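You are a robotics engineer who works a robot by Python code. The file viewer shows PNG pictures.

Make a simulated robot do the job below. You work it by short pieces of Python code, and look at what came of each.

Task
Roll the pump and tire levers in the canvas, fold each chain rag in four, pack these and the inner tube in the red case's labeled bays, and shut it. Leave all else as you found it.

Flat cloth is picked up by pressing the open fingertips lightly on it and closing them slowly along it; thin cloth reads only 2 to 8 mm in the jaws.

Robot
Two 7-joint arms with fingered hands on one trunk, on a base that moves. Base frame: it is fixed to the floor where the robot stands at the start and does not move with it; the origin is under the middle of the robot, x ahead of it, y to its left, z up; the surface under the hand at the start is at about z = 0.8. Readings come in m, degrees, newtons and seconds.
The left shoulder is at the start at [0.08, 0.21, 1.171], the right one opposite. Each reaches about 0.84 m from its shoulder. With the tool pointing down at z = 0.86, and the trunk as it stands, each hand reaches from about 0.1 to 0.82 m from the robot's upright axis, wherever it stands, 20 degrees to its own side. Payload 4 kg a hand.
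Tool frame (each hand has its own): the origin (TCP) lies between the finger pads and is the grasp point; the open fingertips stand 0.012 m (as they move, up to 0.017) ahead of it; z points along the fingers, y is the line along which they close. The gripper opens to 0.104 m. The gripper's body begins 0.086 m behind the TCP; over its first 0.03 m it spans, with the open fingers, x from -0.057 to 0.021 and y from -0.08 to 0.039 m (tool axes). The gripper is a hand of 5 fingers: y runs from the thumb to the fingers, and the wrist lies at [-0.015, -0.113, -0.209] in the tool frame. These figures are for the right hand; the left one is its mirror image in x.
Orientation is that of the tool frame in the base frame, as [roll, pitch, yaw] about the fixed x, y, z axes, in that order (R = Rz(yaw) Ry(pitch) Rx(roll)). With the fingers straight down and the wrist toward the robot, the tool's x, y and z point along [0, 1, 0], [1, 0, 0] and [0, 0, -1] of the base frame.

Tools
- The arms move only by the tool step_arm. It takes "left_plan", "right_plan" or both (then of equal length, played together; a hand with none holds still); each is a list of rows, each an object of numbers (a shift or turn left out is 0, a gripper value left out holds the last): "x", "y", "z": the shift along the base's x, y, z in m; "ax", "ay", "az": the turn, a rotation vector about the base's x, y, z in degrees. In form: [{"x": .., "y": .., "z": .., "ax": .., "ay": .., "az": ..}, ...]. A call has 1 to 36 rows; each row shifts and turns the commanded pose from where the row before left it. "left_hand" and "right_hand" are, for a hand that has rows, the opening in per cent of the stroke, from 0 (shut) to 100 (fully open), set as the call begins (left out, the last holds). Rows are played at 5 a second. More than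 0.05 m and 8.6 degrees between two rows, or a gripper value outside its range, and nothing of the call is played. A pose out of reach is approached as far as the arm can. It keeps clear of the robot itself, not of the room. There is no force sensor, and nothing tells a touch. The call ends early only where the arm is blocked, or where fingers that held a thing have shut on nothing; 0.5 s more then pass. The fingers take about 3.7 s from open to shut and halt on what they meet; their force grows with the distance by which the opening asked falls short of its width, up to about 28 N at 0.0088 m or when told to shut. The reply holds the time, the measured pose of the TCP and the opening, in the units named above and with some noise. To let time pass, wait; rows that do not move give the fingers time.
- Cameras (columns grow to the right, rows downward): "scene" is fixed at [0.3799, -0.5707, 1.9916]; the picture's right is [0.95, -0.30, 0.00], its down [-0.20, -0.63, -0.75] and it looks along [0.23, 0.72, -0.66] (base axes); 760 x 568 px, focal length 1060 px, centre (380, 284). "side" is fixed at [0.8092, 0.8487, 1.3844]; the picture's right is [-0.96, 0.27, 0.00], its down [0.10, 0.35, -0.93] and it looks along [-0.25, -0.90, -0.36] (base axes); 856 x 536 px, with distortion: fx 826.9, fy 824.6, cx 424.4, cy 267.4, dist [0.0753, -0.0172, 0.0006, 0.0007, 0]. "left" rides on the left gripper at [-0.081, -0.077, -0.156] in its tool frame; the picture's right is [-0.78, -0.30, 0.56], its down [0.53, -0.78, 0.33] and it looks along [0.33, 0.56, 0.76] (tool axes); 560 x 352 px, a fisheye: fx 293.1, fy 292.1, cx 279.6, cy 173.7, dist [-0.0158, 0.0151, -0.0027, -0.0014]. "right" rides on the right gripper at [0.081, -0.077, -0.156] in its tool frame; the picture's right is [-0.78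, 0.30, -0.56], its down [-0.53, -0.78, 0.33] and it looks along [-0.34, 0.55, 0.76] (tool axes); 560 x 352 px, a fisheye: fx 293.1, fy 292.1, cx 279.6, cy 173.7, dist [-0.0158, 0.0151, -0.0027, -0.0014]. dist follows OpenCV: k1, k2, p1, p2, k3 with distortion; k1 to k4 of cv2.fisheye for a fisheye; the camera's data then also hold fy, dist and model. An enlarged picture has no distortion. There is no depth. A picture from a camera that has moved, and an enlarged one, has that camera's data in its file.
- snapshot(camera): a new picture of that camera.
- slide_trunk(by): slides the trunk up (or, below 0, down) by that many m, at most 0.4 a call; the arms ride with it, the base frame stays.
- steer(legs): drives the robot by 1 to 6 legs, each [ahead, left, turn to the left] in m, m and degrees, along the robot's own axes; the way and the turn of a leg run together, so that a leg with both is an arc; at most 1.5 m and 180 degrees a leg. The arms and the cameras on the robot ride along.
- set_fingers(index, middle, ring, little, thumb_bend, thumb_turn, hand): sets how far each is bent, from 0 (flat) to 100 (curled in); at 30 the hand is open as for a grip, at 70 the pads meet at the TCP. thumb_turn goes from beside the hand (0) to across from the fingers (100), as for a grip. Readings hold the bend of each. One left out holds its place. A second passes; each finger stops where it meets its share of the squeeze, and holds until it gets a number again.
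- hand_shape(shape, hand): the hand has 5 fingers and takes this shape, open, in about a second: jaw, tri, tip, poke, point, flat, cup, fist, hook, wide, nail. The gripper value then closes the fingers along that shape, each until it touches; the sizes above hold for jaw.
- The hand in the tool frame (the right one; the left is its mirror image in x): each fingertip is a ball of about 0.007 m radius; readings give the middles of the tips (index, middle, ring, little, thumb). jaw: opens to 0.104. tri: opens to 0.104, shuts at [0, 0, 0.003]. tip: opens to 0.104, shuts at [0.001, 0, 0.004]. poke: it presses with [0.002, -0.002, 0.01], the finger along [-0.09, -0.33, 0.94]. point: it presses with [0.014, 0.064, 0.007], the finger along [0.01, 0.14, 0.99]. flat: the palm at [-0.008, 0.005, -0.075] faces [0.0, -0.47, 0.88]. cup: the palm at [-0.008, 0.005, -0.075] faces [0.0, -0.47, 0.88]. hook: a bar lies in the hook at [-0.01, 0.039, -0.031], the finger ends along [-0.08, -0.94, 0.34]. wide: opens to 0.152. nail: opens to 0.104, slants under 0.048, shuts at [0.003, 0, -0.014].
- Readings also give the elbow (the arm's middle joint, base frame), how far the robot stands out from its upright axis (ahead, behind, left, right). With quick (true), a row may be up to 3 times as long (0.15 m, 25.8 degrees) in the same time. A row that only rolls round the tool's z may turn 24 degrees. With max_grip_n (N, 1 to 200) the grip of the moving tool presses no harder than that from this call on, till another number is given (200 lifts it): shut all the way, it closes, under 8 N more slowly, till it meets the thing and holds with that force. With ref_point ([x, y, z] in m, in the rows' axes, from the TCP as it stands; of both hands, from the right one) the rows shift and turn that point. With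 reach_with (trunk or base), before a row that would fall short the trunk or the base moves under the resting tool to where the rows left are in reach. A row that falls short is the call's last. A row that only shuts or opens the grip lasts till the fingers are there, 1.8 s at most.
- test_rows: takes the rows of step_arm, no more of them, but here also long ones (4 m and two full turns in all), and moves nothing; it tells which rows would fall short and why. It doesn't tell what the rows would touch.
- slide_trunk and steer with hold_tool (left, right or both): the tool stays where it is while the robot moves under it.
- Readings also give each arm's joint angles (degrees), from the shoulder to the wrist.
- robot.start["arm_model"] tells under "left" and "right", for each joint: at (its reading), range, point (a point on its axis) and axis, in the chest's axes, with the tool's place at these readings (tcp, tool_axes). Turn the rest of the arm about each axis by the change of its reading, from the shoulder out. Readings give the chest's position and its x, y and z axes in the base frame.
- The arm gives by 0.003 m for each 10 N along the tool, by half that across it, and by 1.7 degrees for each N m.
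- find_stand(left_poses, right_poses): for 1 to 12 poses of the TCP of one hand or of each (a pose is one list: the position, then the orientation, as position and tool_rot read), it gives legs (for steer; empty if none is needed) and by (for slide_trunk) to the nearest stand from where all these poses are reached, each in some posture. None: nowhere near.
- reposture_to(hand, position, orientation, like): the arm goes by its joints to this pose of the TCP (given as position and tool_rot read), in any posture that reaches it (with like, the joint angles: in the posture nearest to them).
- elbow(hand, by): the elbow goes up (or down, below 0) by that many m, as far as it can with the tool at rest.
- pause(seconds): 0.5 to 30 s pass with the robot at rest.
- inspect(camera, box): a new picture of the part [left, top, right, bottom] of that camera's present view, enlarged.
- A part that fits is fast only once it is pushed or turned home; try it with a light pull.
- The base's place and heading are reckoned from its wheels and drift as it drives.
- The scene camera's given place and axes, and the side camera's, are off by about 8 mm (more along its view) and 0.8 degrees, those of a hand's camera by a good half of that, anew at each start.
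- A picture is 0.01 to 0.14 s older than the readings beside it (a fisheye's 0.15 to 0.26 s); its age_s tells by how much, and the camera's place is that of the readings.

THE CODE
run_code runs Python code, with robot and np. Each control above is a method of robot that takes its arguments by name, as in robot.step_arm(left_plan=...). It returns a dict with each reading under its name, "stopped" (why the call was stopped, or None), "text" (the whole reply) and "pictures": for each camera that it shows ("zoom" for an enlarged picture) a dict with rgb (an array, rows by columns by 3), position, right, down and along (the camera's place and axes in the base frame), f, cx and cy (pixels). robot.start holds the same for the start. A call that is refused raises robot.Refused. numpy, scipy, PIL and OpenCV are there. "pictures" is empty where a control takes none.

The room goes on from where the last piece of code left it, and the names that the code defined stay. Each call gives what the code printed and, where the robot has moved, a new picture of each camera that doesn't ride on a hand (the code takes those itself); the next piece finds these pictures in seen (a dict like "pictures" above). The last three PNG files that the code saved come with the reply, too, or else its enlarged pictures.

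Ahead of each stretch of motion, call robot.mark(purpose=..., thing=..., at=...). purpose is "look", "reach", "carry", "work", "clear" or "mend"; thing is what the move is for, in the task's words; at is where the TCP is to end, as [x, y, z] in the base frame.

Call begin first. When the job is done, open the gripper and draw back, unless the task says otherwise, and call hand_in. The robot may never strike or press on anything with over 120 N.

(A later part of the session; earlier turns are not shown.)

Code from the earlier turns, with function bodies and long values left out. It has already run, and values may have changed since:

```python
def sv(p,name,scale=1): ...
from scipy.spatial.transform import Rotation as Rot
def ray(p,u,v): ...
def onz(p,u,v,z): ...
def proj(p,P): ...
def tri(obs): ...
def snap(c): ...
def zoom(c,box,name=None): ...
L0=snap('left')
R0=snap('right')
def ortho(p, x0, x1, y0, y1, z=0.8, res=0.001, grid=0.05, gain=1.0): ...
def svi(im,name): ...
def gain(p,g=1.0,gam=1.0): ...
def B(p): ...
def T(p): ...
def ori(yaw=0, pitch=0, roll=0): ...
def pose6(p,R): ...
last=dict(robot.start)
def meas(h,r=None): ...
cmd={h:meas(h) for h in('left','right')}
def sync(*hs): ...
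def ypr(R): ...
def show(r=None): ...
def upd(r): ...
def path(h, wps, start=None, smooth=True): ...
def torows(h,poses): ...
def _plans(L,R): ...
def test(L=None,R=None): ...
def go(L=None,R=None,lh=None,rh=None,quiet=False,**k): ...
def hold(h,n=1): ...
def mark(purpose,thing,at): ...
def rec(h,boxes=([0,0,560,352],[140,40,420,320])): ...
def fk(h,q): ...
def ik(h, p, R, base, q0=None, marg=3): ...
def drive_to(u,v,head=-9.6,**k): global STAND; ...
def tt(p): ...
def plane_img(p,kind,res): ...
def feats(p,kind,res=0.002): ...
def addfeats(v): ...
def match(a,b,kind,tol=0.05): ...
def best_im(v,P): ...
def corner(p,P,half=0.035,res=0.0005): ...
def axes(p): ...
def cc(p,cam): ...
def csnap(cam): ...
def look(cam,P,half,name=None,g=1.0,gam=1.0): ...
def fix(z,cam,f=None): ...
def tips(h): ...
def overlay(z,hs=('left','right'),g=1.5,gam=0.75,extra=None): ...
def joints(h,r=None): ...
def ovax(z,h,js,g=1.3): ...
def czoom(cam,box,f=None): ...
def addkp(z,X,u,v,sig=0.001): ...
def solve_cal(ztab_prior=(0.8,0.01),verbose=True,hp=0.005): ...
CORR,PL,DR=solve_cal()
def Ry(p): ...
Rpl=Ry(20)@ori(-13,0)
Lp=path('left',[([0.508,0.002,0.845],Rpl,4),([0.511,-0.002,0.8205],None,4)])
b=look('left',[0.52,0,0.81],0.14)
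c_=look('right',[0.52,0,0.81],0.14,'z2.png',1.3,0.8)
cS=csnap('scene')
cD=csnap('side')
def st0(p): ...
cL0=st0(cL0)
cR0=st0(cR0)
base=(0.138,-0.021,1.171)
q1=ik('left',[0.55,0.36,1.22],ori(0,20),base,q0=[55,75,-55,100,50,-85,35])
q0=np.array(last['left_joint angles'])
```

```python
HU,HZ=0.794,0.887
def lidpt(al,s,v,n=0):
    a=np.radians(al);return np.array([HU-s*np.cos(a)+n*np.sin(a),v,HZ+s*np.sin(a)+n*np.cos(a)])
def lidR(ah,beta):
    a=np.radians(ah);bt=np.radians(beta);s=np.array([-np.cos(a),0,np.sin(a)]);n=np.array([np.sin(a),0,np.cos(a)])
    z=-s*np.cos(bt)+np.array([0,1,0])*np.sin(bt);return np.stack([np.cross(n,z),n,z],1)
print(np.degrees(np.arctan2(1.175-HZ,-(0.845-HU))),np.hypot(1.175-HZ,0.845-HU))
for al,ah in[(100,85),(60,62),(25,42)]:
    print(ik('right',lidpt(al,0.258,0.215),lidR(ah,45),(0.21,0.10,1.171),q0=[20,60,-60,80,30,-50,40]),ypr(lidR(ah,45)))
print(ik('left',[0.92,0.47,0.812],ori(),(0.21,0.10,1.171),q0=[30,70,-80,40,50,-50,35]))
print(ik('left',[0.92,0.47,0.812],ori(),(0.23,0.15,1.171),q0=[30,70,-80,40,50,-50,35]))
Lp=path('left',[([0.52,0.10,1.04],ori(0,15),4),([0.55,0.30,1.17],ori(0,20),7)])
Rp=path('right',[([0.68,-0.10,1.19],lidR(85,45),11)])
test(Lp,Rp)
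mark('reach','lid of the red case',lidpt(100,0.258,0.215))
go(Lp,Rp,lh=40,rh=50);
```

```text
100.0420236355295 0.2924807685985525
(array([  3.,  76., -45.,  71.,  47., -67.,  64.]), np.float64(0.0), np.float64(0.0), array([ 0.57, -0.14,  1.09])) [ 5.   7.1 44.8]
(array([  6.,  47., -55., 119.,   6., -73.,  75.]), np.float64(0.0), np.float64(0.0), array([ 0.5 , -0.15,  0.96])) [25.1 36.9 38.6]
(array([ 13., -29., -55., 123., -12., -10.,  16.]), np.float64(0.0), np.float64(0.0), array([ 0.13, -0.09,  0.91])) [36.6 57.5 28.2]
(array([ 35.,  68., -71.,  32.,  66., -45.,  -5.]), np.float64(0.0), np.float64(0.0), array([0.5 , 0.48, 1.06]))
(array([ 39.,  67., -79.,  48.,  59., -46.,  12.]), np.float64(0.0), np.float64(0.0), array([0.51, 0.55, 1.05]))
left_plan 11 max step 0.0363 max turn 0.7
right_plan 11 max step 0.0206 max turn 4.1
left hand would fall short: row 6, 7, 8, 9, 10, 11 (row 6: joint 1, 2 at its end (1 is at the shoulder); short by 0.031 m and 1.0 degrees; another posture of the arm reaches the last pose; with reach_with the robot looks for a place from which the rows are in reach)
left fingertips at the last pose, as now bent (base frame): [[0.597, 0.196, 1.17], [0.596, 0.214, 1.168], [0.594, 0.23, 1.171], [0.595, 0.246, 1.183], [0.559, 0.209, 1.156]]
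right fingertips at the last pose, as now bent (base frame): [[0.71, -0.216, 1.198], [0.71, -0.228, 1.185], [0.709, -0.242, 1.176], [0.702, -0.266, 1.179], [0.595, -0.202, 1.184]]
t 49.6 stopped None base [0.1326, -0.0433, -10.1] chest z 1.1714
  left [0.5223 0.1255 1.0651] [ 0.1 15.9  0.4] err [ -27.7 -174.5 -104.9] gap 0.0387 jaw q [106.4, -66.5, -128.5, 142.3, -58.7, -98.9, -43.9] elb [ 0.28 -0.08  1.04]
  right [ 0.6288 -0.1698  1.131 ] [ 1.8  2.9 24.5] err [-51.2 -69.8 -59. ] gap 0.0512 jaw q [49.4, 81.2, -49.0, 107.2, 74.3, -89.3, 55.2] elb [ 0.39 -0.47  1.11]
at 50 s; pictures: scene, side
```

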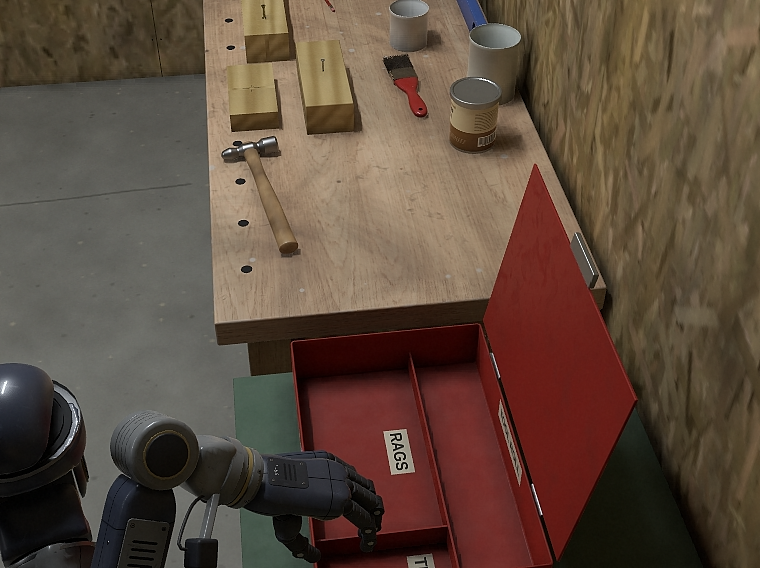

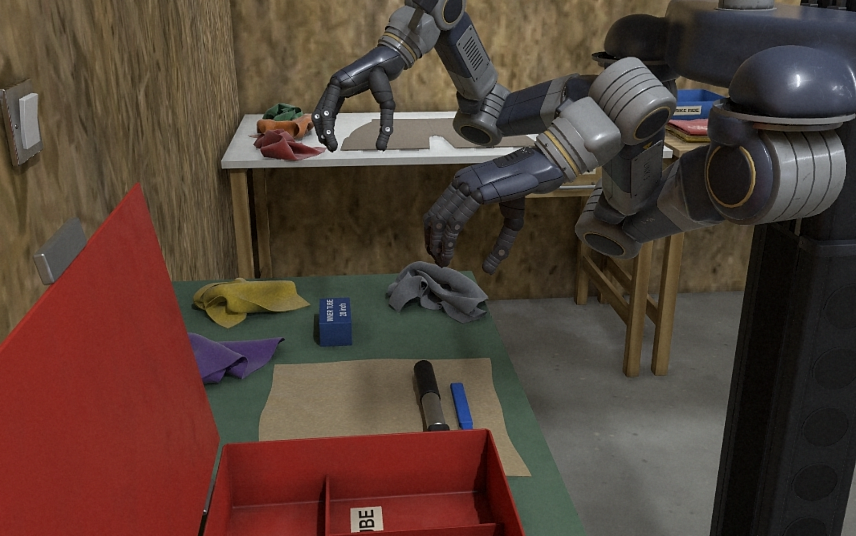

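```python
def go(L=None,R=None,lh=None,rh=None,quiet=False,check=True,**k):
    kw,PS=_plans(L,R)
    if check:
        t=robot.test_rows(**kw,**({'quick':True} if False else {}))['text']
        if not t.startswith('every row is in reach'): print(t[:700]);raise RuntimeError('rows not in reach; nothing moved')
    if lh is not None: kw['left_hand']=lh
    if rh is not None: kw['right_hand']=rh
    r=upd(robot.step_arm(**kw,**k))
    for h in PS: cmd[h]=PS[h][-1]
    bad=r['stopped'] or any(np.linalg.norm(meas(h)[0]-cmd[h][0])>0.012 for h in PS)
    if not quiet or bad: show(r)
    if bad:
        print('STOPPED/SHORT',r['stopped'],r['text'][:400]);sync(*PS);raise RuntimeError('stopped')
    return r
sync()
q1=ik('left',[0.55,0.32,1.20],ori(0,20),base,q0=[45,80,-65,105,55,-90,50]);print(q1)
q0=np.array(last['left_joint angles'])
for s in np.linspace(0,1,11):
    p,R,pts=fk('left',q0+(q1[0]-q0)*s);print((p+base).round(3),ypr(R),(pts[3]+base).round(2))
```

```text
(array([  76.,   81.,  -29.,  116.,   77., -100.,   25.]), np.float64(0.0), np.float64(0.0), array([0.27, 0.48, 1.11]))
[0.516 0.129 1.067] [ 0.7 16.1  0.3] [ 0.28 -0.08  1.04]
[0.521 0.112 1.01 ] [-4.4 10.7  2.8] [ 0.25 -0.04  0.98]
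[0.517 0.117 0.951] [-7.3  4.6  3.8] [0.23 0.01 0.93]
[0.508 0.143 0.901] [-7.5 -0.9  4.2] [0.21 0.08 0.89]
[0.5   0.189 0.868] [-5.4 -4.9  4.6] [0.2  0.15 0.87]
[0.499 0.245 0.862] [-1.5 -6.5  5. ] [0.2  0.22 0.87]
[0.507 0.301 0.884] [ 2.9 -5.1  5.2] [0.2  0.29 0.89]
[0.523 0.345 0.935] [ 6.5 -1.   4.5] [0.21 0.36 0.93]
[0.541 0.367 1.011] [7.8 5.2 2.8] [0.23 0.41 0.97]
[0.553 0.359 1.103] [ 5.8 12.4  0.7] [0.25 0.45 1.04]
[0.548 0.318 1.198] [-0.2 19.6 -0.7] [0.28 0.48 1.11]
at 50 s; pictures: none, as the robot has not moved
```

```python
def repo(h,p,R,like=None):
    P=pose6(p,R);kw={'like':[float(x) for x in like]} if like is not None else {}
    r=upd(robot.reposture_to(hand=h,position=P[:3],orientation=P[3:],**kw));cmd[h]=(np.array(p,float),R);show(r);return r
mark('reach','orange tire lever',[0.54,0.32,1.20])
r=repo('left',[0.54,0.32,1.20],ori(0,20),like=[70,84,-38,114,72,-98,32]);print(r['text'][:300])
```

```text
Traceback (most recent call last):
  File "code39", line 6, in <module>
    r=repo('left',[0.54,0.32,1.20],ori(0,20),like=[70,84,-38,114,72,-98,32]);print(r['text'][:300])
  File "code39", line 4, in repo
    r=upd(robot.reposture_to(hand=h,position=P[:3],orientation=P[3:],**kw));cmd[h]=(np.array(p,float),R);show(r);return r
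          ~~~~~~~~~~~~~~~~~~^^^^^^^^^^^^^^^^^^^^^^^^^^^^^^^^^^^^^^^^^^^^^^
Refused: it found no way there; nothing moved
at 50 s; pictures: scene, side
```

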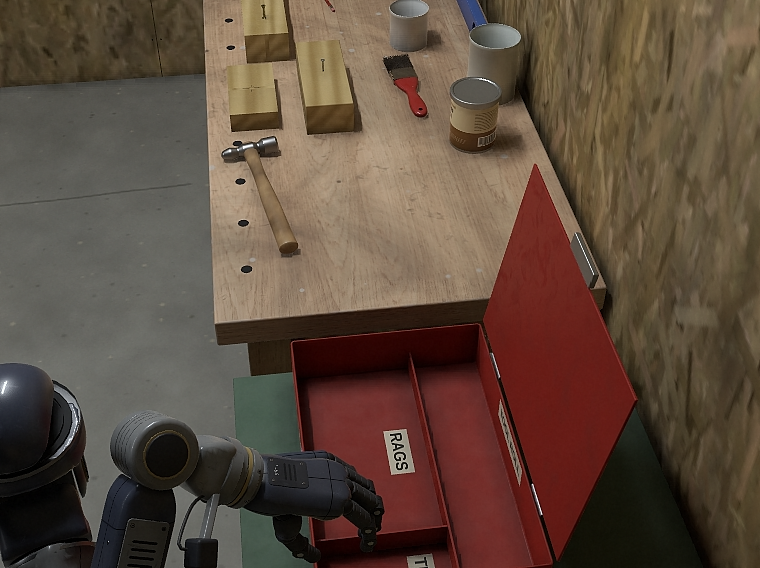

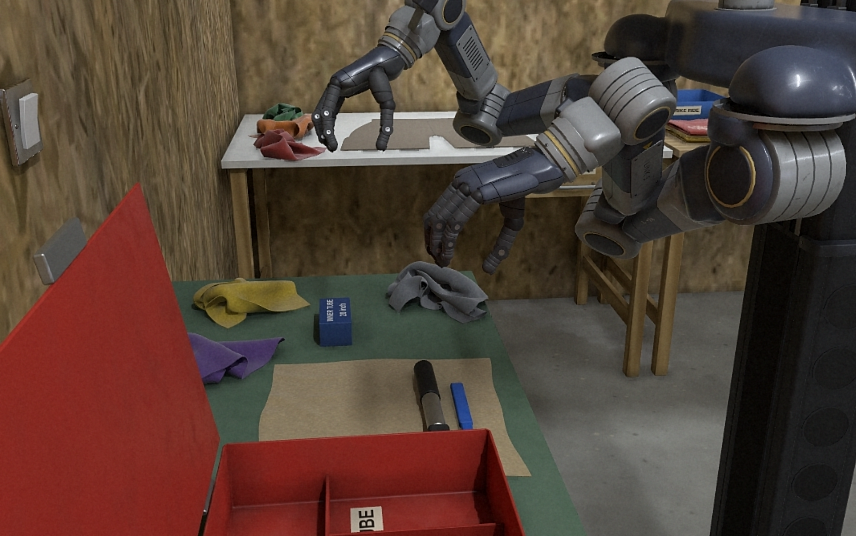

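```python
res_=[]
for p in([0.56,0.33,1.0],[0.6,0.33,1.05],[0.6,0.33,1.15],[0.62,0.33,1.25],[0.55,0.25,1.0]):
  for pit in(30,50,70):
    for seed in([45,50,-50,110,30,-70,40],[40,20,-40,110,10,-60,20]):
        q1=ik('left',p,ori(0,pit),base,q0=seed)
        zs=[fk('left',q0+(q1[0]-q0)*s)[0]+base for s in np.linspace(0,1,11)];zs=np.array(zs)
        print(p,pit,q1[0],q1[1],q1[3],'min z',zs[:,2].min().round(3),'sink',(min(p[2],1.065)-zs[:,2].min()).round(3))
```

```text
[0.56, 0.33, 1.0] 30 [ 81.  14. -35. 131.  47. -81. -22.] 0.0 [0.21 0.25 0.88] min z 0.9 sink 0.1
[0.56, 0.33, 1.0] 30 [ 69.  13. -22. 131.  45. -84. -24.] 0.0 [0.23 0.23 0.87] min z 0.881 sink 0.119
[0.56, 0.33, 1.0] 50 [ 72.  -8. -15. 128.  67. -65. -54.] 0.0 [0.19 0.13 0.88] min z 0.903 sink 0.097
[0.56, 0.33, 1.0] 50 [ 65.  -7.  -9. 128.  67. -64. -53.] 0.0 [0.19 0.14 0.88] min z 0.893 sink 0.107
[0.56, 0.33, 1.0] 70 [ 83. -18. -21. 117.  97. -62. -87.] 0.0 [0.19 0.08 0.89] min z 0.936 sink 0.064
[0.56, 0.33, 1.0] 70 [ 78. -17. -17. 117.  98. -61. -87.] 0.0 [0.19 0.08 0.89] min z 0.929 sink 0.071
[0.6, 0.33, 1.05] 30 [ 81.  37. -46. 126.  48. -77.  -0.] 0.0 [0.23 0.36 0.92] min z 0.9 sink 0.15
[0.6, 0.33, 1.05] 30 [ 65.  30. -27. 126.  43. -85.  -8.] 0.0 [0.26 0.32 0.9 ] min z 0.876 sink 0.174
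[0.6, 0.33, 1.05] 50 [ 75.   8. -30. 128.  55. -60. -33.] 0.0 [0.21 0.21 0.87] min z 0.92 sink 0.13
[0.6, 0.33, 1.05] 50 [ 66.   7. -20. 128.  55. -61. -34.] 0.0 [0.22 0.21 0.87] min z 0.904 sink 0.146
[0.6, 0.33, 1.05] 70 [ 73.  -7. -24. 120.  89. -47. -73.] 0.0 [0.19 0.14 0.88] min z 0.946 sink 0.104
[0.6, 0.33, 1.05] 70 [ 66.  -7. -18. 120.  89. -47. -73.] 0.0 [0.19 0.14 0.88] min z 0.934 sink 0.116
[0.6, 0.33, 1.15] 30 [ 72.  60. -33. 121.  58. -88.  14.] 0.0 [0.28 0.43 1.01] min z 0.876 sink 0.189
[0.6, 0.33, 1.15] 30 [ 60.  55. -20. 121.  51. -98.   7.] 0.0 [0.33 0.4  0.99] min z 0.862 sink 0.203
[0.6, 0.33, 1.15] 50 [ 80.  38. -37. 130.  53. -65.   0.] 0.0 [0.23 0.36 0.93] min z 0.928 sink 0.137
[0.6, 0.33, 1.15] 50 [ 67.  34. -22. 130.  51. -72.  -6.] 0.0 [0.27 0.33 0.91] min z 0.906 sink 0.159
[0.6, 0.33, 1.15] 70 [ 75.  12. -30. 129.  67. -45. -35.] 0.0 [0.22 0.23 0.87] min z 0.958 sink 0.107
[0.6, 0.33, 1.15] 70 [ 65.  11. -20. 129.  66. -47. -36.] 0.0 [0.23 0.23 0.87] min z 0.94 sink 0.125
[0.62, 0.33, 1.25] 30 [ 64.  81. -25. 107.  62. -95.  18.] 0.0 [0.34 0.45 1.1 ] min z 0.843 sink 0.222
[0.62, 0.33, 1.25] 30 [  53.   77.  -14.  107.   53. -105.   12.] 0.0 [0.38 0.42 1.08] min z 0.838 sink 0.227
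[0.62, 0.33, 1.25] 50 [ 70.  64. -27. 121.  55. -74.  15.] 0.0 [0.3  0.44 1.02] min z 0.893 sink 0.172
[0.62, 0.33, 1.25] 50 [ 59.  60. -16. 121.  50. -82.   9.] 0.0 [0.34 0.41 1.01] min z 0.879 sink 0.186
[0.62, 0.33, 1.25] 70 [ 77.  45. -37. 127.  48. -45.   7.] 0.0 [0.25 0.39 0.95] min z 0.948 sink 0.117
[0.62, 0.33, 1.25] 70 [ 63.  40. -22. 127.  49. -52.  -2.] 0.0 [0.29 0.35 0.93] min z 0.925 sink 0.14
[0.55, 0.25, 1.0] 30 [ 64.   1. -34. 142.  29. -81. -17.] 0.0 [0.2  0.18 0.87] min z 0.92 sink 0.08
[0.55, 0.25, 1.0] 30 [ 56.   1. -25. 142.  28. -81. -17.] 0.0 [0.2  0.18 0.87] min z 0.908 sink 0.092
[0.55, 0.25, 1.0] 50 [ 50. -25.  -9. 138.  59. -50. -55.] 0.0 [0.12 0.08 0.91] min z 0.929 sink 0.071
[0.55, 0.25, 1.0] 50 [ 45. -25.  -6. 138.  59. -48. -54.] 0.0 [0.11 0.09 0.91] min z 0.925 sink 0.075
[0.55, 0.25, 1.0] 70 [ 78. -37. -21. 125.  96. -62. -98.] 0.0 [ 0.17 -0.    0.94] min z 0.978 sink 0.022
[0.55, 0.25, 1.0] 70 [ 77. -36. -21. 125.  97. -61. -99.] 0.0 [0.17 0.   0.94] min z 0.98 sink 0.02
at 50 s; pictures: none, as the robot has not moved
```

```python
def swivel(h,p,R,base,q,step=8,n=30,sign=1):
    out=[];q=np.array(q,float);pc=np.array(p)-np.array(base[:3])-[0.004,0.001,0]
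    def err(q):
        a,b,_=fk(h,q);return np.r_[(a-pc),Rot.from_matrix(b@R.T).as_rotvec()*0.3]
    prev=None
    for k in range(n):
        for _ in range(6):
            e=err(q);Jm=np.stack([(err(q+np.eye(7)[i]*0.01)-e)/0.01 for i in range(7)],1);q=q-np.linalg.pinv(Jm)@e
        nv=np.linalg.svd(Jm)[2][-1]
        if prev is None: nv=nv*np.sign(nv[1])*sign
        elif nv@prev<0: nv=-nv
        prev=nv;out.append((q.round(0),(fk(h,q)[2][3]+base[:3]).round(2)));q=q+nv*step
    return out
for o in swivel('left',*meas('left'),base,q0,step=16,n=22): print(*o)
```

```text
[ 106.  -66. -128.  142.  -58.  -99.  -43.] [ 0.27 -0.08  1.04]
[ 113.  -59. -135.  142.  -54. -106.  -38.] [ 0.3  -0.05  1.  ]
[ 121.  -53. -142.  142.  -49. -113.  -32.] [ 0.32 -0.02  0.98]
[ 129.  -49. -150.  142.  -43. -119.  -26.] [0.34 0.02 0.96]
[ 138.  -46. -158.  142.  -38. -123.  -20.] [0.36 0.05 0.95]
[ 147.  -44. -167.  142.  -31. -127.  -13.] [0.37 0.08 0.94]
[ 156.  -43. -176.  142.  -25. -130.   -6.] [0.39 0.11 0.94]
[ 164.  -43. -184.  142.  -18. -132.    1.] [0.4  0.14 0.94]
[ 173.  -44. -192.  142.  -11. -134.    9.] [0.41 0.17 0.94]
[ 181.  -45. -200.  142.   -3. -134.   17.] [0.41 0.2  0.95]
[ 189.  -48. -208.  142.    5. -134.   26.] [0.42 0.23 0.96]
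[ 196.  -51. -214.  142.   13. -133.   34.] [0.43 0.26 0.97]
[ 203.  -55. -221.  142.   22. -131.   43.] [0.43 0.29 0.99]
[ 209.  -60. -227.  142.   30. -128.   52.] [0.43 0.32 1.01]
[ 215.  -67. -232.  142.   37. -124.   60.] [0.43 0.35 1.04]
[ 220.  -74. -237.  142.   45. -118.   68.] [0.42 0.38 1.08]
[ 225.  -82. -242.  142.   51. -111.   75.] [0.41 0.41 1.12]
[ 230.  -91. -245.  142.   56. -102.   81.] [0.4  0.43 1.17]
[ 234. -101. -249.  142.   61.  -93.   87.] [0.37 0.44 1.22]
[ 238. -111. -251.  142.   64.  -84.   92.] [0.35 0.44 1.27]
[ 241. -122. -254.  142.   67.  -74.   97.] [0.32 0.42 1.32]
[ 245. -132. -255.  142.   69.  -64.  101.] [0.29 0.4  1.37]
at 50 s; pictures: none, as the robot has not moved
```

```python
Lp=path('left',[([0.64,0.22,1.03],ori(0,42),6)])
mark('mend','left elbow posture',[0.64,0.22,1.03])
go(Lp)
q0=np.array(last['left_joint angles'])
for o in swivel('left',*meas('left'),base,q0,step=14,n=16): print(*o)
q1=ik('left',[0.56,0.32,1.20],ori(0,20),base,q0=[45,80,-65,105,55,-90,50]);print(q1)
for s in np.linspace(0,1,11):
    p,R,pts=fk('left',q0+(q1[0]-q0)*s);print((p+base).round(3),ypr(R),(pts[3]+base).round(2))
```

```text
left hand would fall short: row 2, 3, 4, 5, 6 (row 2: joint 1, 2 at its end (1 is at the shoulder); short by 0.019 m and 3.0 degrees; another posture of the arm reaches the last pose; with reach_with the robot looks for a place from which the rows are in reach)
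left fingertips at the last pose, as now bent (base frame): [[0.69, 0.1, 1.045], [0.693, 0.117, 1.045], [0.693, 0.133, 1.048], [0.689, 0.15, 1.058], [0.649, 0.113, 1.008]]
Traceback (most recent call last):
  File "code42", line 4, in <module>
    go(Lp)
    ~~^^^^
  File "code38", line 6, in go
    if not t.startswith('every row is in reach'): print(t[:700]);raise RuntimeError('rows not in reach; nothing moved')
                                                                 ^^^^^^^^^^^^^^^^^^^^^^^^^^^^^^^^^^^^^^^^^^^^^^^^^^^^^^
RuntimeError: rows not in reach; nothing moved
at 50 s; pictures: scene, side
```

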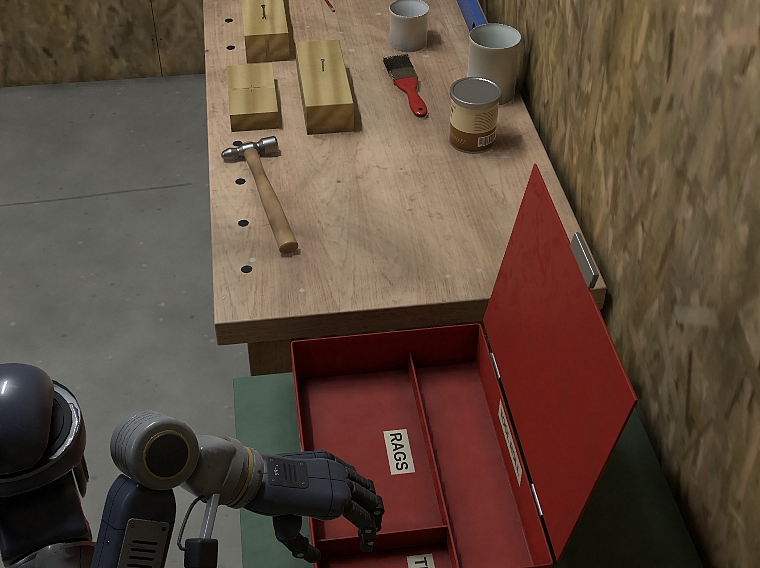

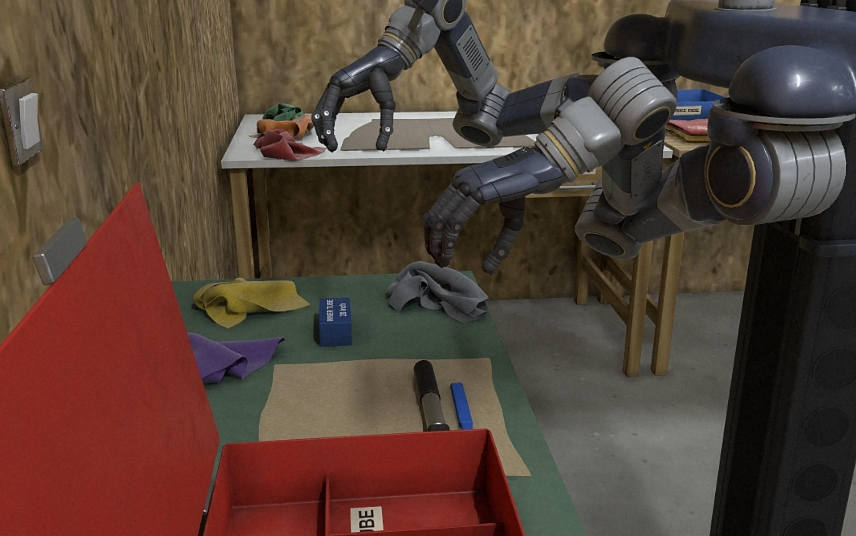

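```python
for wps in([([0.58,0.135,1.02],ori(0,45),6)],[([0.58,0.135,1.02],ori(0,45),6),([0.62,0.25,1.02],ori(0,45),4)],[([0.58,0.135,1.02],ori(0,45),6),([0.62,0.28,1.02],ori(0,45),5),([0.56,0.32,1.2],ori(0,22),6)],
   [([0.56,0.135,0.99],ori(0,35),6),([0.62,0.20,0.98],ori(-15,35),4),([0.66,0.25,1.05],ori(-30,35),4),([0.56,0.32,1.2],ori(0,22),6)]):
    test(path('left',wps));print()
```

```text
left_plan 6 max step 0.0123 max turn 4.9
left hand would fall short: row 2, 3, 4, 5, 6 (row 2: the arm would meet the robot's body; short by 0.012 m and 5.0 degrees; another posture of the arm reaches the last pose; with reach_with the robot looks for a place from which the rows are in reach)
left fingertips at the last pose, as now bent (base frame): [[0.616, 0.027, 1.037], [0.619, 0.043, 1.037], [0.619, 0.06, 1.04], [0.615, 0.077, 1.049], [0.577, 0.039, 0.997]]

left_plan 10 max step 0.0409 max turn 4.9
left hand would fall short: row 2, 3, 4, 5, 6, 8, 9, 10 (row 2: the arm would meet the robot's body; short by 0.014 m and 5.0 degrees; another posture of the arm reaches the last pose; with reach_with the robot looks for a place from which the rows are in reach)
left fingertips at the last pose, as now bent (base frame): [[0.674, 0.133, 1.037], [0.677, 0.15, 1.037], [0.677, 0.166, 1.039], [0.673, 0.183, 1.049], [0.635, 0.146, 0.997]]

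left_plan 17 max step 0.0491 max turn 4.9
left hand would fall short: row 2, 3, 4, 5, 6, 8, 9, 10, 11, 12, 13, 14, 15, 16, 17 (row 2: the arm would meet the robot's body; short by 0.015 m and 5.0 degrees; another posture of the arm reaches the last pose; with reach_with the robot looks for a place from which the rows are in reach)
left fingertips at the last pose, as now bent (base frame): [[0.632, 0.211, 1.207], [0.635, 0.228, 1.207], [0.636, 0.244, 1.21], [0.636, 0.261, 1.222], [0.58, 0.226, 1.186]]

left_plan 20 max step 0.0431 max turn 5.4
left hand would fall short: row 1, 2, 3, 4, 5, 6, 7, 8, 9, 10, 11, 12, 13, 14, 15, 16, 17, 18, 19, 20 (row 1: the arm would meet the robot's body; short by 0.006 m and 1.0 degrees; another posture of the arm reaches the last pose; with reach_with the robot looks for a place from which the rows are in reach)
left fingertips at the last pose, as now bent (base frame): [[0.632, 0.211, 1.207], [0.635, 0.228, 1.207], [0.636, 0.244, 1.21], [0.636, 0.261, 1.222], [0.58, 0.226, 1.186]]
at 50 s; pictures: scene, side
```

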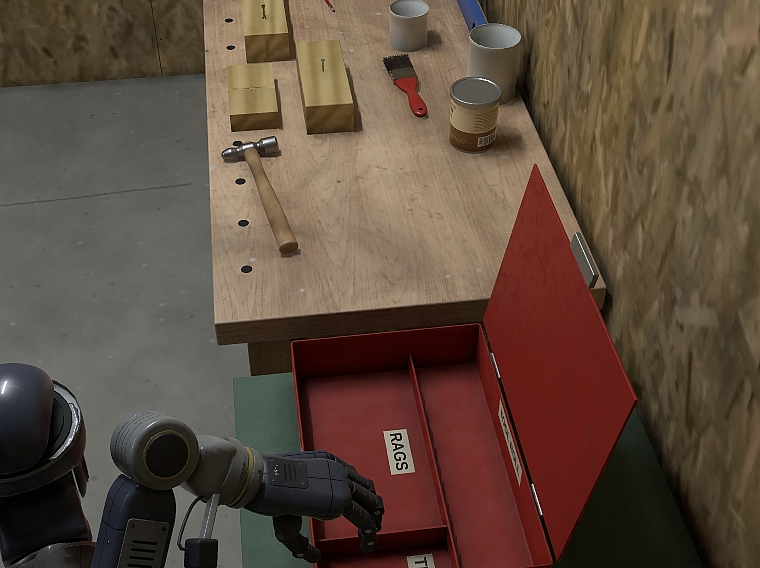

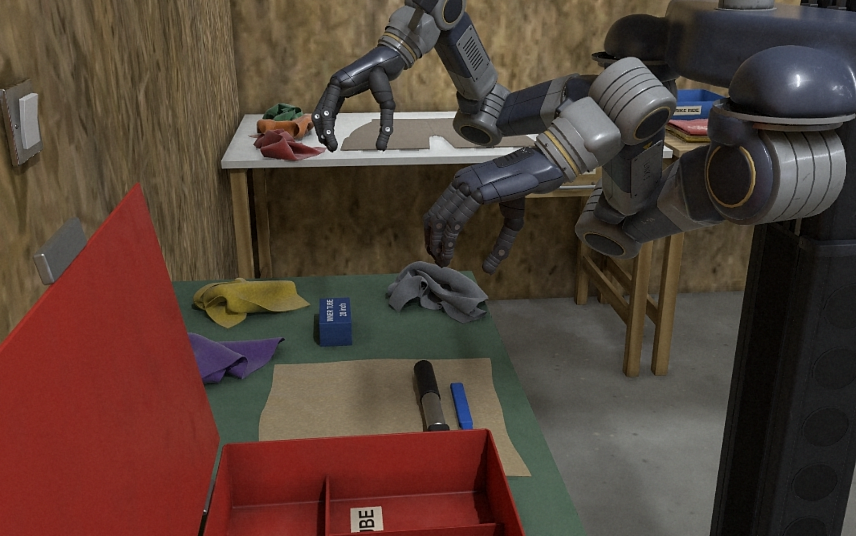

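```python
for wps in([([0.52,0.06,0.99],ori(0,10),4),([0.54,0.03,0.92],ori(0,5),4)],[([0.53,0.06,0.99],ori(-10,10),4),([0.58,0.03,0.94],ori(-20,15),4)],[([0.56,0.04,1.0],ori(-10,16),4),([0.66,0.0,0.98],ori(-20,25),4)]):
    test(path('left',wps));print()
q0=np.array(last['left_joint angles'])
for p,R,seed in[([0.58,0.02,0.93],ori(0,0),[30,50,-85,120,20,-100,70]),([0.60,0.0,0.96],ori(0,20),[30,30,-70,120,10,-80,50]),([0.65,0.0,0.98],ori(-10,30),[30,30,-70,120,10,-80,50])]:
    q1=ik('left',p,R,base,q0=seed);print(q1)
    for s in np.linspace(0,1,7):
        p_,R_,pts=fk('left',q0+(q1[0]-q0)*s);print('  ',(p_+base).round(3),ypr(R_),(pts[3]+base).round(2))
```

```text
left_plan 8 max step 0.0278 max turn 1.5
every row is in reach
left fingertips at the last pose, as now bent (base frame): [[0.564, -0.071, 0.918], [0.567, -0.054, 0.918], [0.57, -0.039, 0.922], [0.573, -0.023, 0.934], [0.509, -0.056, 0.914]]

left_plan 8 max step 0.0292 max turn 2.9
every row is in reach
left fingertips at the last pose, as now bent (base frame): [[0.599, -0.086, 0.943], [0.607, -0.072, 0.943], [0.614, -0.057, 0.947], [0.621, -0.043, 0.959], [0.553, -0.054, 0.929]]

left_plan 8 max step 0.0337 max turn 3.4
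every row is in reach
left fingertips at the last pose, as now bent (base frame): [[0.671, -0.129, 0.988], [0.68, -0.114, 0.988], [0.686, -0.099, 0.992], [0.691, -0.084, 1.003], [0.629, -0.098, 0.965]]

(array([  23.,   58.,  -75.,  114.,   26., -104.,   68.]), np.float64(0.0), np.float64(0.0), array([0.44, 0.3 , 1.01]))
   [0.516 0.129 1.067] [ 0.7 16.1  0.3] [ 0.28 -0.08  1.04]
   [0.503 0.052 0.995] [-9.9  8.3  0.4] [ 0.21 -0.02  0.95]
   [0.471 0.02  0.915] [-15.7  -0.7   0.8] [0.17 0.07 0.9 ]
   [0.454 0.032 0.853] [-16.1  -7.8   2.9] [0.19 0.18 0.87]
   [0.475 0.059 0.83 ] [-12.2 -10.    5.8] [0.25 0.27 0.88]
   [0.527 0.064 0.856] [-5.7 -6.3  6.1] [0.35 0.31 0.93]
   [0.579 0.02  0.934] [ 0.1  0.7 -0.1] [0.44 0.3  1.01]
(array([  15.,   41.,  -71.,  118.,   -9., -101.,   58.]), np.float64(0.0), np.float64(0.0), array([0.4 , 0.26, 0.94]))
   [0.516 0.129 1.067] [ 0.7 16.1  0.3] [ 0.28 -0.08  1.04]
   [0.496 0.065 0.995] [-7.1  6.7  1.7] [ 0.2  -0.03  0.97]
   [0.469 0.04  0.926] [-10.8  -0.6   4.7] [0.16 0.05 0.91]
   [0.461 0.047 0.875] [-10.6  -3.3   9. ] [0.17 0.14 0.88]
   [0.488 0.061 0.858] [-7.2  0.2 12. ] [0.22 0.22 0.87]
   [0.542 0.05  0.884] [-2.5  9.   9.8] [0.3  0.26 0.89]
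   [ 0.594 -0.005  0.956] [-0.2 19.3 -0.3] [0.4  0.26 0.94]
(array([ 26.,  39., -72., 117.,  -9., -79.,  49.]), np.float64(0.0), np.float64(0.0), array([0.37, 0.29, 0.94]))
   [0.516 0.129 1.067] [ 0.7 16.1  0.3] [ 0.28 -0.08  1.04]
   [0.512 0.078 1.004] [-5.3 10.   3.7] [ 0.21 -0.03  0.97]
   [0.503 0.054 0.942] [-8.9  6.4  7.2] [0.17 0.04 0.91]
   [0.508 0.054 0.895] [-10.    6.4  10.3] [0.17 0.13 0.88]
   [0.54  0.061 0.879] [-8.9 10.9 11.4] [0.21 0.22 0.87]
   [0.593 0.049 0.906] [-7.5 19.4  8.2] [0.29 0.27 0.89]
   [0.646 0.001 0.981] [-9.1 30.  -0.6] [0.37 0.29 0.94]
at 50 s; pictures: scene, side
```

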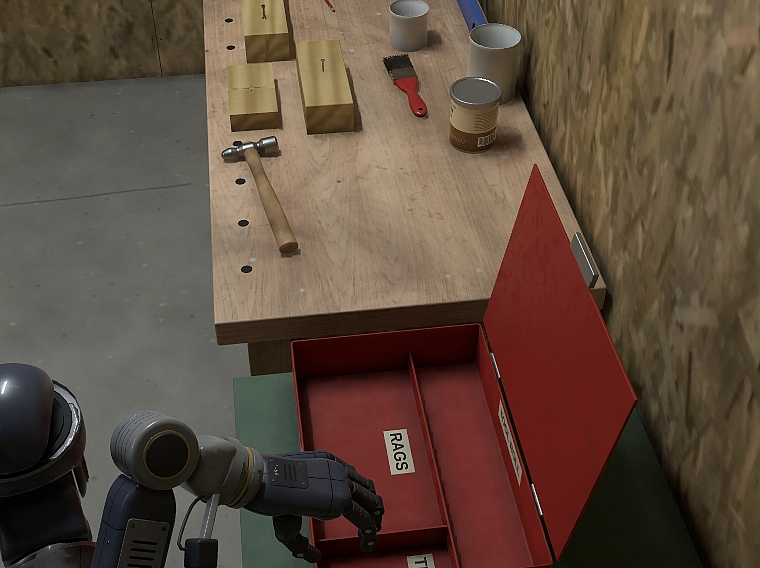

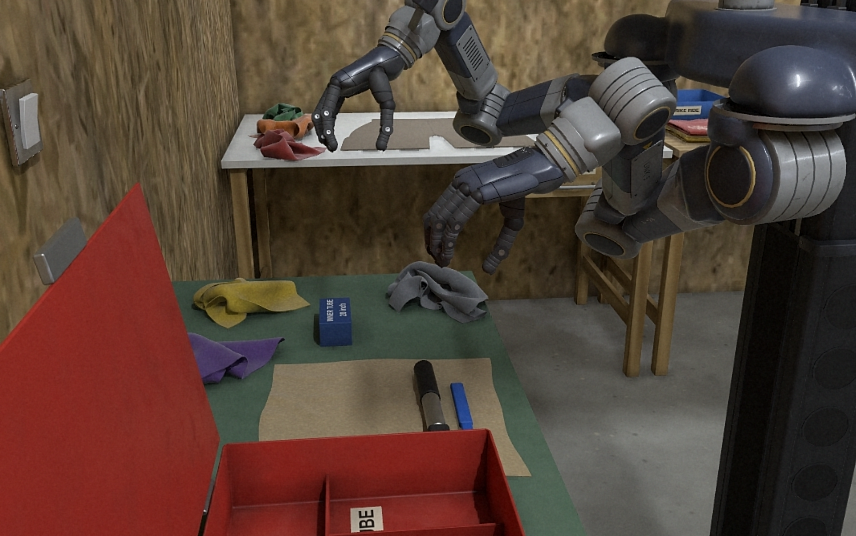

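```python
mark('mend','left elbow posture',[0.55,0.03,0.92])
go(path('left',[([0.53,0.06,0.99],ori(-8,10),4),([0.55,0.03,0.915],ori(-12,8),4)]))
q0=np.array(last['left_joint angles'])
for o in swivel('left',*meas('left'),base,q0,step=14,n=14): print(*o)
q1=ik('left',[0.56,0.32,1.20],ori(0,20),base,q0=[45,80,-65,105,55,-90,50]);print(q1)
for s in np.linspace(0,1,11):
    p,R,pts=fk('left',q0+(q1[0]-q0)*s);print((p+base).round(3),ypr(R),(pts[3]+base).round(2))
```

```text
t 51.5 stopped None base [0.1326, -0.0433, -10.1] chest z 1.1711
  left [0.5506 0.0302 0.9145] [-11.9   8.   -0.5] err [ 0.6  0.2 -0.5] gap 0.0387 jaw q [82.7, -41.4, -95.6, 126.7, -30.1, -79.0, -23.3] elb [ 0.17 -0.    0.94]
  right [ 0.629  -0.1697  1.1309] [ 1.8  2.9 24.5] err [ 0.2  0.1 -0.1] gap 0.0512 jaw q [49.4, 81.2, -49.0, 107.2, 74.3, -89.3, 55.2] elb [ 0.39 -0.47  1.11]
[ 83. -42. -96. 126. -30. -79. -23.] [ 0.17 -0.    0.95]
[  85.  -33. -102.  126.  -27.  -83.  -16.] [0.18 0.03 0.92]
[  89.  -26. -109.  126.  -24.  -86.   -9.] [0.19 0.06 0.9 ]
[  95.  -20. -118.  126.  -21.  -88.   -3.] [0.21 0.09 0.89]
[ 102.  -17. -127.  126.  -19.  -90.    1.] [0.22 0.11 0.88]
[ 111.  -14. -137.  126.  -17.  -91.    4.] [0.22 0.13 0.88]
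[ 120.  -12. -147.  126.  -16.  -92.    7.] [0.23 0.14 0.87]
[ 129.  -11. -158.  126.  -14.  -92.    9.] [0.24 0.15 0.87]
[ 139.  -11. -168.  126.  -13.  -93.   11.] [0.24 0.16 0.87]
[ 148.  -11. -178.  126.  -12.  -93.   12.] [0.25 0.17 0.87]
[ 158.  -11. -188.  126.  -11.  -93.   14.] [0.25 0.18 0.87]
[ 167.  -11. -198.  126.  -10.  -94.   16.] [0.26 0.19 0.87]
[ 176.  -12. -208.  126.   -9.  -94.   18.] [0.26 0.19 0.87]
[ 185.  -13. -218.  126.   -8.  -95.   20.] [0.27 0.21 0.88]
(array([ 75.,  82., -30., 115.,  76., -99.,  25.]), np.float64(0.0), np.float64(0.0), array([0.28, 0.48, 1.11]))
[0.546 0.034 0.916] [-11.4   8.2  -0.4] [ 0.17 -0.    0.94]
[0.544 0.07  0.876] [-9.7  4.7 -0.4] [0.18 0.05 0.91]
[0.544 0.118 0.85 ] [-6.9  2.1 -0.4] [0.18 0.1  0.88]
[0.548 0.173 0.842] [-3.4  0.7 -0.3] [0.19 0.16 0.87]
[0.555 0.229 0.853] [ 0.3  0.8 -0.2] [0.2  0.23 0.87]
[0.563 0.28  0.883] [ 3.6  2.3 -0.4] [0.22 0.29 0.89]
[0.572 0.321 0.93 ] [ 6.   4.9 -0.8] [0.23 0.34 0.91]
[0.578 0.347 0.991] [ 6.9  8.5 -1.4] [0.24 0.39 0.95]
[0.58  0.356 1.061] [ 6.2 12.5 -1.7] [0.26 0.43 1.  ]
[0.573 0.345 1.133] [ 3.7 16.5 -1.5] [0.27 0.46 1.05]
[0.557 0.316 1.201] [-0.4 19.9 -0.2] [0.28 0.48 1.11]
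at 52 s; pictures: scene, side
```

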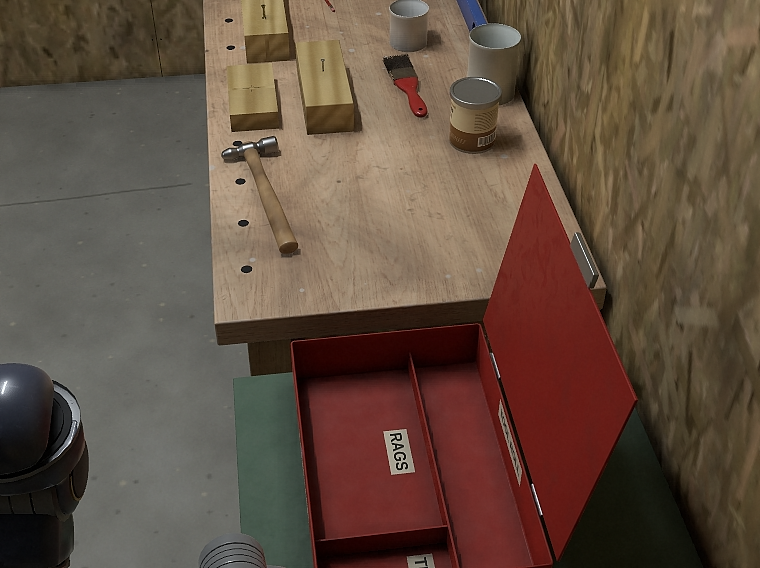

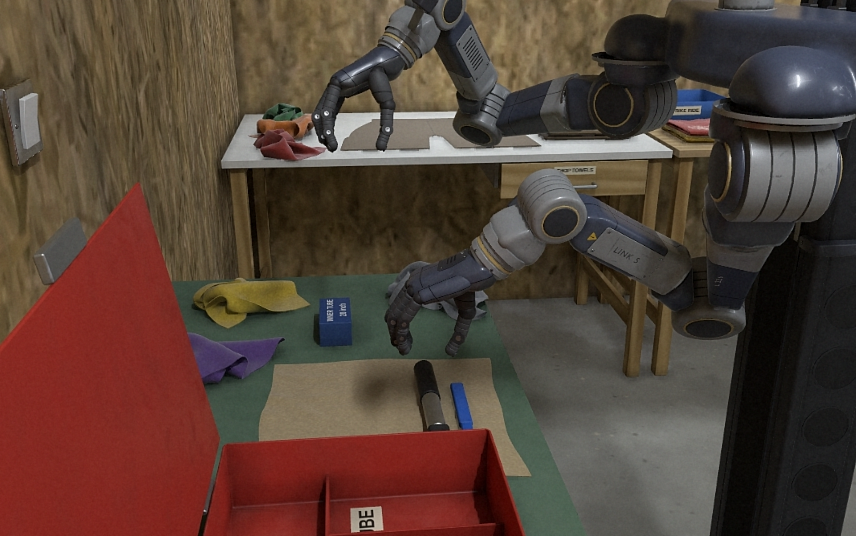

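```python
out=[]
for p in([0.60,0.10,1.10],[0.62,0.15,1.15],[0.60,0.05,1.05],[0.6,0.2,1.2],[0.56,0.12,1.05],[0.6,0.3,1.2]):
  for pit in(25,45):
    for seed in([70,60,-80,120,40,-70,40],[90,60,-90,120,50,-60,30]):
        q1=ik('left',p,ori(0,pit),base,q0=seed)
        zs=np.array([fk('left',q0+(q1[0]-q0)*s)[0]+base for s in np.linspace(0,1,15)]);k=zs[:,2].argmin()
        low=zs[zs[:,2]<0.925]
        print(p,pit,q1[0],q1[3],'lowest',zs[k].round(3),'max v while low',low[:,1].max().round(3))
```

```text
[0.6, 0.1, 1.1] 25 [  39.   82.  -65.  130.   36. -103.   69.] [0.43 0.39 1.12] lowest [0.535 0.09  0.871] max v while low 0.142
[0.6, 0.1, 1.1] 25 [ 41.  87. -68. 130.  40. -99.  74.] [0.43 0.4  1.15] lowest [0.54  0.089 0.874] max v while low 0.138
[0.6, 0.1, 1.1] 45 [ 42.  61. -80. 140.  -6. -96.  63.] [0.4  0.38 1.03] lowest [0.536 0.078 0.894] max v while low 0.119
[0.6, 0.1, 1.1] 45 [ 42.  62. -80. 140.  -6. -96.  64.] [0.4  0.38 1.03] lowest [0.536 0.079 0.894] max v while low 0.12
[0.62, 0.15, 1.15] 25 [ 51.  89. -56. 125.  50. -94.  60.] [0.39 0.43 1.16] lowest [0.551 0.118 0.867] max v while low 0.182
[0.62, 0.15, 1.15] 25 [ 55.  96. -60. 125.  55. -87.  65.] [0.37 0.44 1.19] lowest [0.56  0.12  0.873] max v while low 0.183
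[0.62, 0.15, 1.15] 45 [ 53.  71. -65. 137.  16. -87.  59.] [0.37 0.42 1.07] lowest [0.548 0.1   0.89 ] max v while low 0.162
[0.62, 0.15, 1.15] 45 [ 55.  74. -67. 137.  17. -86.  62.] [0.37 0.43 1.08] lowest [0.55  0.102 0.891] max v while low 0.165
[0.6, 0.05, 1.05] 25 [  27.   72.  -75.  128.   18. -106.   72.] [0.46 0.33 1.07] lowest [0.523 0.072 0.866] max v while low 0.096
[0.6, 0.05, 1.05] 25 [  28.   75.  -77.  128.   21. -105.   76.] [0.46 0.34 1.09] lowest [0.525 0.07  0.867] max v while low 0.093
[0.6, 0.05, 1.05] 45 [ 33.  53. -92. 133. -24. -97.  68.] [0.41 0.33 0.99] lowest [0.529 0.066 0.889] max v while low 0.091
[0.6, 0.05, 1.05] 45 [ 33.  51. -91. 133. -25. -96.  66.] [0.4  0.33 0.98] lowest [0.529 0.066 0.889] max v while low 0.091
[0.6, 0.2, 1.2] 25 [ 62.  94. -44. 122.  66. -92.  52.] [0.34 0.46 1.18] lowest [0.558 0.146 0.863] max v while low 0.232
[0.6, 0.2, 1.2] 25 [ 70. 102. -49. 122.  71. -82.  56.] [0.3  0.47 1.22] lowest [0.562 0.122 0.87 ] max v while low 0.221
[0.6, 0.2, 1.2] 45 [ 66.  80. -50. 137.  40. -82.  54.] [0.32 0.46 1.11] lowest [0.557 0.124 0.888] max v while low 0.184
[0.6, 0.2, 1.2] 45 [ 71.  85. -53. 137.  42. -78.  59.] [0.3  0.47 1.13] lowest [0.562 0.13  0.892] max v while low 0.192
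[0.56, 0.12, 1.05] 25 [  46.   68.  -74.  141.   23. -104.   67.] [0.39 0.4  1.06] lowest [0.531 0.086 0.89 ] max v while low 0.12
[0.56, 0.12, 1.05] 25 [  47.   72.  -75.  141.   25. -102.   70.] [0.39 0.41 1.07] lowest [0.534 0.074 0.892] max v while low 0.122
[0.56, 0.12, 1.05] 45 [  31.  109. -124.  144.    4. -105.  129.] [0.45 0.35 1.28] lowest [0.519 0.05  0.905] max v while low 0.082
[0.56, 0.12, 1.05] 45 [  31.  109. -124.  144.    3. -105.  129.] [0.45 0.35 1.28] lowest [0.524 0.047 0.905] max v while low 0.073
[0.6, 0.3, 1.2] 25 [ 78.  86. -41. 116.  73. -84.  30.] [0.26 0.48 1.14] lowest [0.564 0.162 0.855] max v while low 0.272
[0.6, 0.3, 1.2] 25 [ 85.  93. -48. 116.  79. -74.  33.] [0.23 0.49 1.17] lowest [0.576 0.166 0.864] max v while low 0.277
[0.6, 0.3, 1.2] 45 [ 87.  71. -47. 129.  57. -64.  30.] [0.21 0.47 1.06] lowest [0.572 0.133 0.888] max v while low 0.239
[0.6, 0.3, 1.2] 45 [ 93.  77. -53. 129.  59. -57.  35.] [0.19 0.48 1.09] lowest [0.58  0.138 0.894] max v while low 0.212
at 52 s; pictures: none, as the robot has not moved
```

```python
mark('mend','left elbow posture',[0.60,0.10,1.10])
r=repo('left',[0.60,0.10,1.10],ori(0,35),like=[41,74,-73,135,18,-98,68]);print(r['text'][:200])
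```

```text
t 55.9 stopped None base [0.1326, -0.0433, -10.1] chest z 1.1712
  left [0.6006 0.1007 1.1004] [ 0.  34.8  0.2] err [0.6 0.7 0.4] gap 0.0387 jaw q [39.2, 72.2, -69.3, 136.6, 16.3, -102.5, 65.2] elb [0.43 0.38 1.07]
  right [ 0.6289 -0.1689  1.1309] [ 1.8  2.9 24.5] err [ 0.   0.9 -0.1] gap 0.0512 jaw q [49.5, 81.2, -49.0, 107.3, 74.3, -89.3, 55.3] elb [ 0.39 -0.47  1.11]
time: 55.9
left_position: [0.609, -0.0009, 1.1004]
left_tool_rot: [145.2, -0.2, 80.4]
left_finger_gap: 0.0387
left_shape: jaw
left_bend: [54.0, 54.0, 54.0, 54.0, 55.0, 100.0]
left_fingertips: [[-0.006
at 56 s; pictures: scene, side
```

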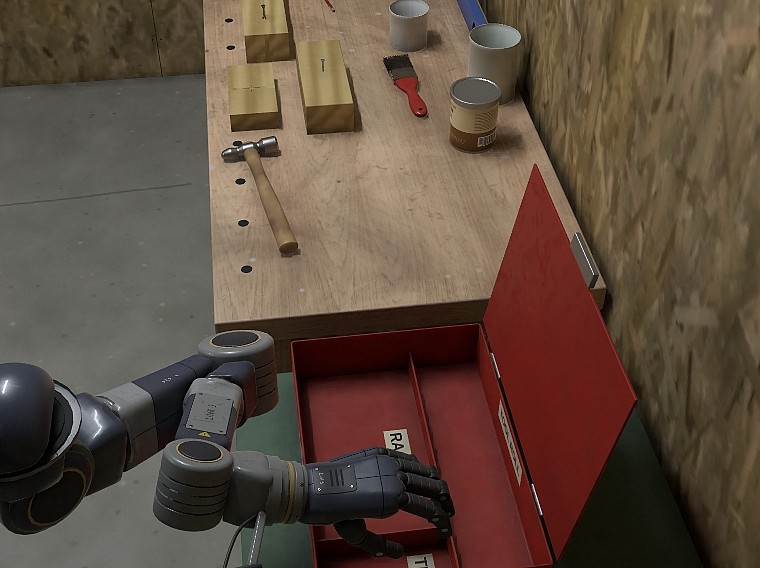

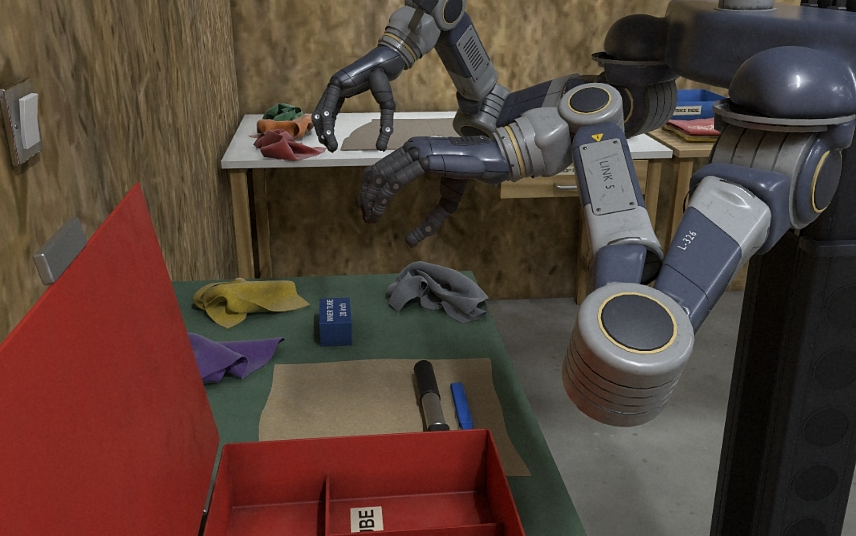

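```python
mark('reach','lid of the red case',lidpt(100,0.258,0.215))
drive_to(0.22,0.12)
Rg=lidR(85,45);Pg=lidpt(100,0.258,0.215);Ppre=Pg-Rg[:,2]*0.085
Lp=path('left',[([0.66,0.47,1.27],ori(0,20),9)])
Rp=path('right',[(Ppre,Rg,9)])
print(Pg,Ppre)
go(Lp,Rp,rh=45)
a=look('right',Pg,0.1);svi(overlay(a,extra=[lidpt(100,0.2925,0.184)]),'z1.png')
b=look('side',Pg,0.1);svi(overlay(b,extra=[lidpt(100,0.2925,0.184)]),'z2.png')
c_=look('scene',Pg,0.1);svi(overlay(c_,extra=[lidpt(100,0.2925,0.184)]),'z3.png')
```

```text
base in table frame [0.219 0.12  0.   ] -9.3
t 57.9 stopped None base [0.2356, 0.0821, -9.3] chest z 1.1712
  left [0.6779 0.2456 1.1   ] [ 0.8 34.8  0.1] err [0. 0. 0.] gap 0.0387 jaw q [39.4, 71.9, -69.3, 136.8, 16.1, -102.4, 65.1] elb [0.5  0.52 1.07]
  right [ 0.7103 -0.0232  1.131 ] [ 2.6  2.9 24.4] err [0. 0. 0.] gap 0.0512 jaw q [49.4, 81.2, -49.0, 107.3, 74.3, -89.3, 55.4] elb [ 0.48 -0.32  1.11]
[0.8388 0.215  1.1411] [0.8336 0.1549 1.201 ]
t 60.2 stopped None base [0.2356, 0.082, -9.3] chest z 1.171
  left [0.66   0.4713 1.2693] [-0.2 20.1 -0.2] err [ 0.   1.3 -0.7] gap 0.0387 jaw q [72.4, 94.7, -27.9, 100.7, 79.7, -98.9, 22.7] elb [0.38 0.62 1.18]
  right [0.8334 0.1562 1.2006] [ 4.7  6.8 44.6] err [-0.1  1.3 -0.4] gap 0.0468 jaw q [18.7, 87.1, -50.4, 76.7, 65.2, -69.1, 64.6] elb [ 0.58 -0.2   1.14]
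at 60 s; pictures: scene, side, z1.png, z2.png, z3.png
```

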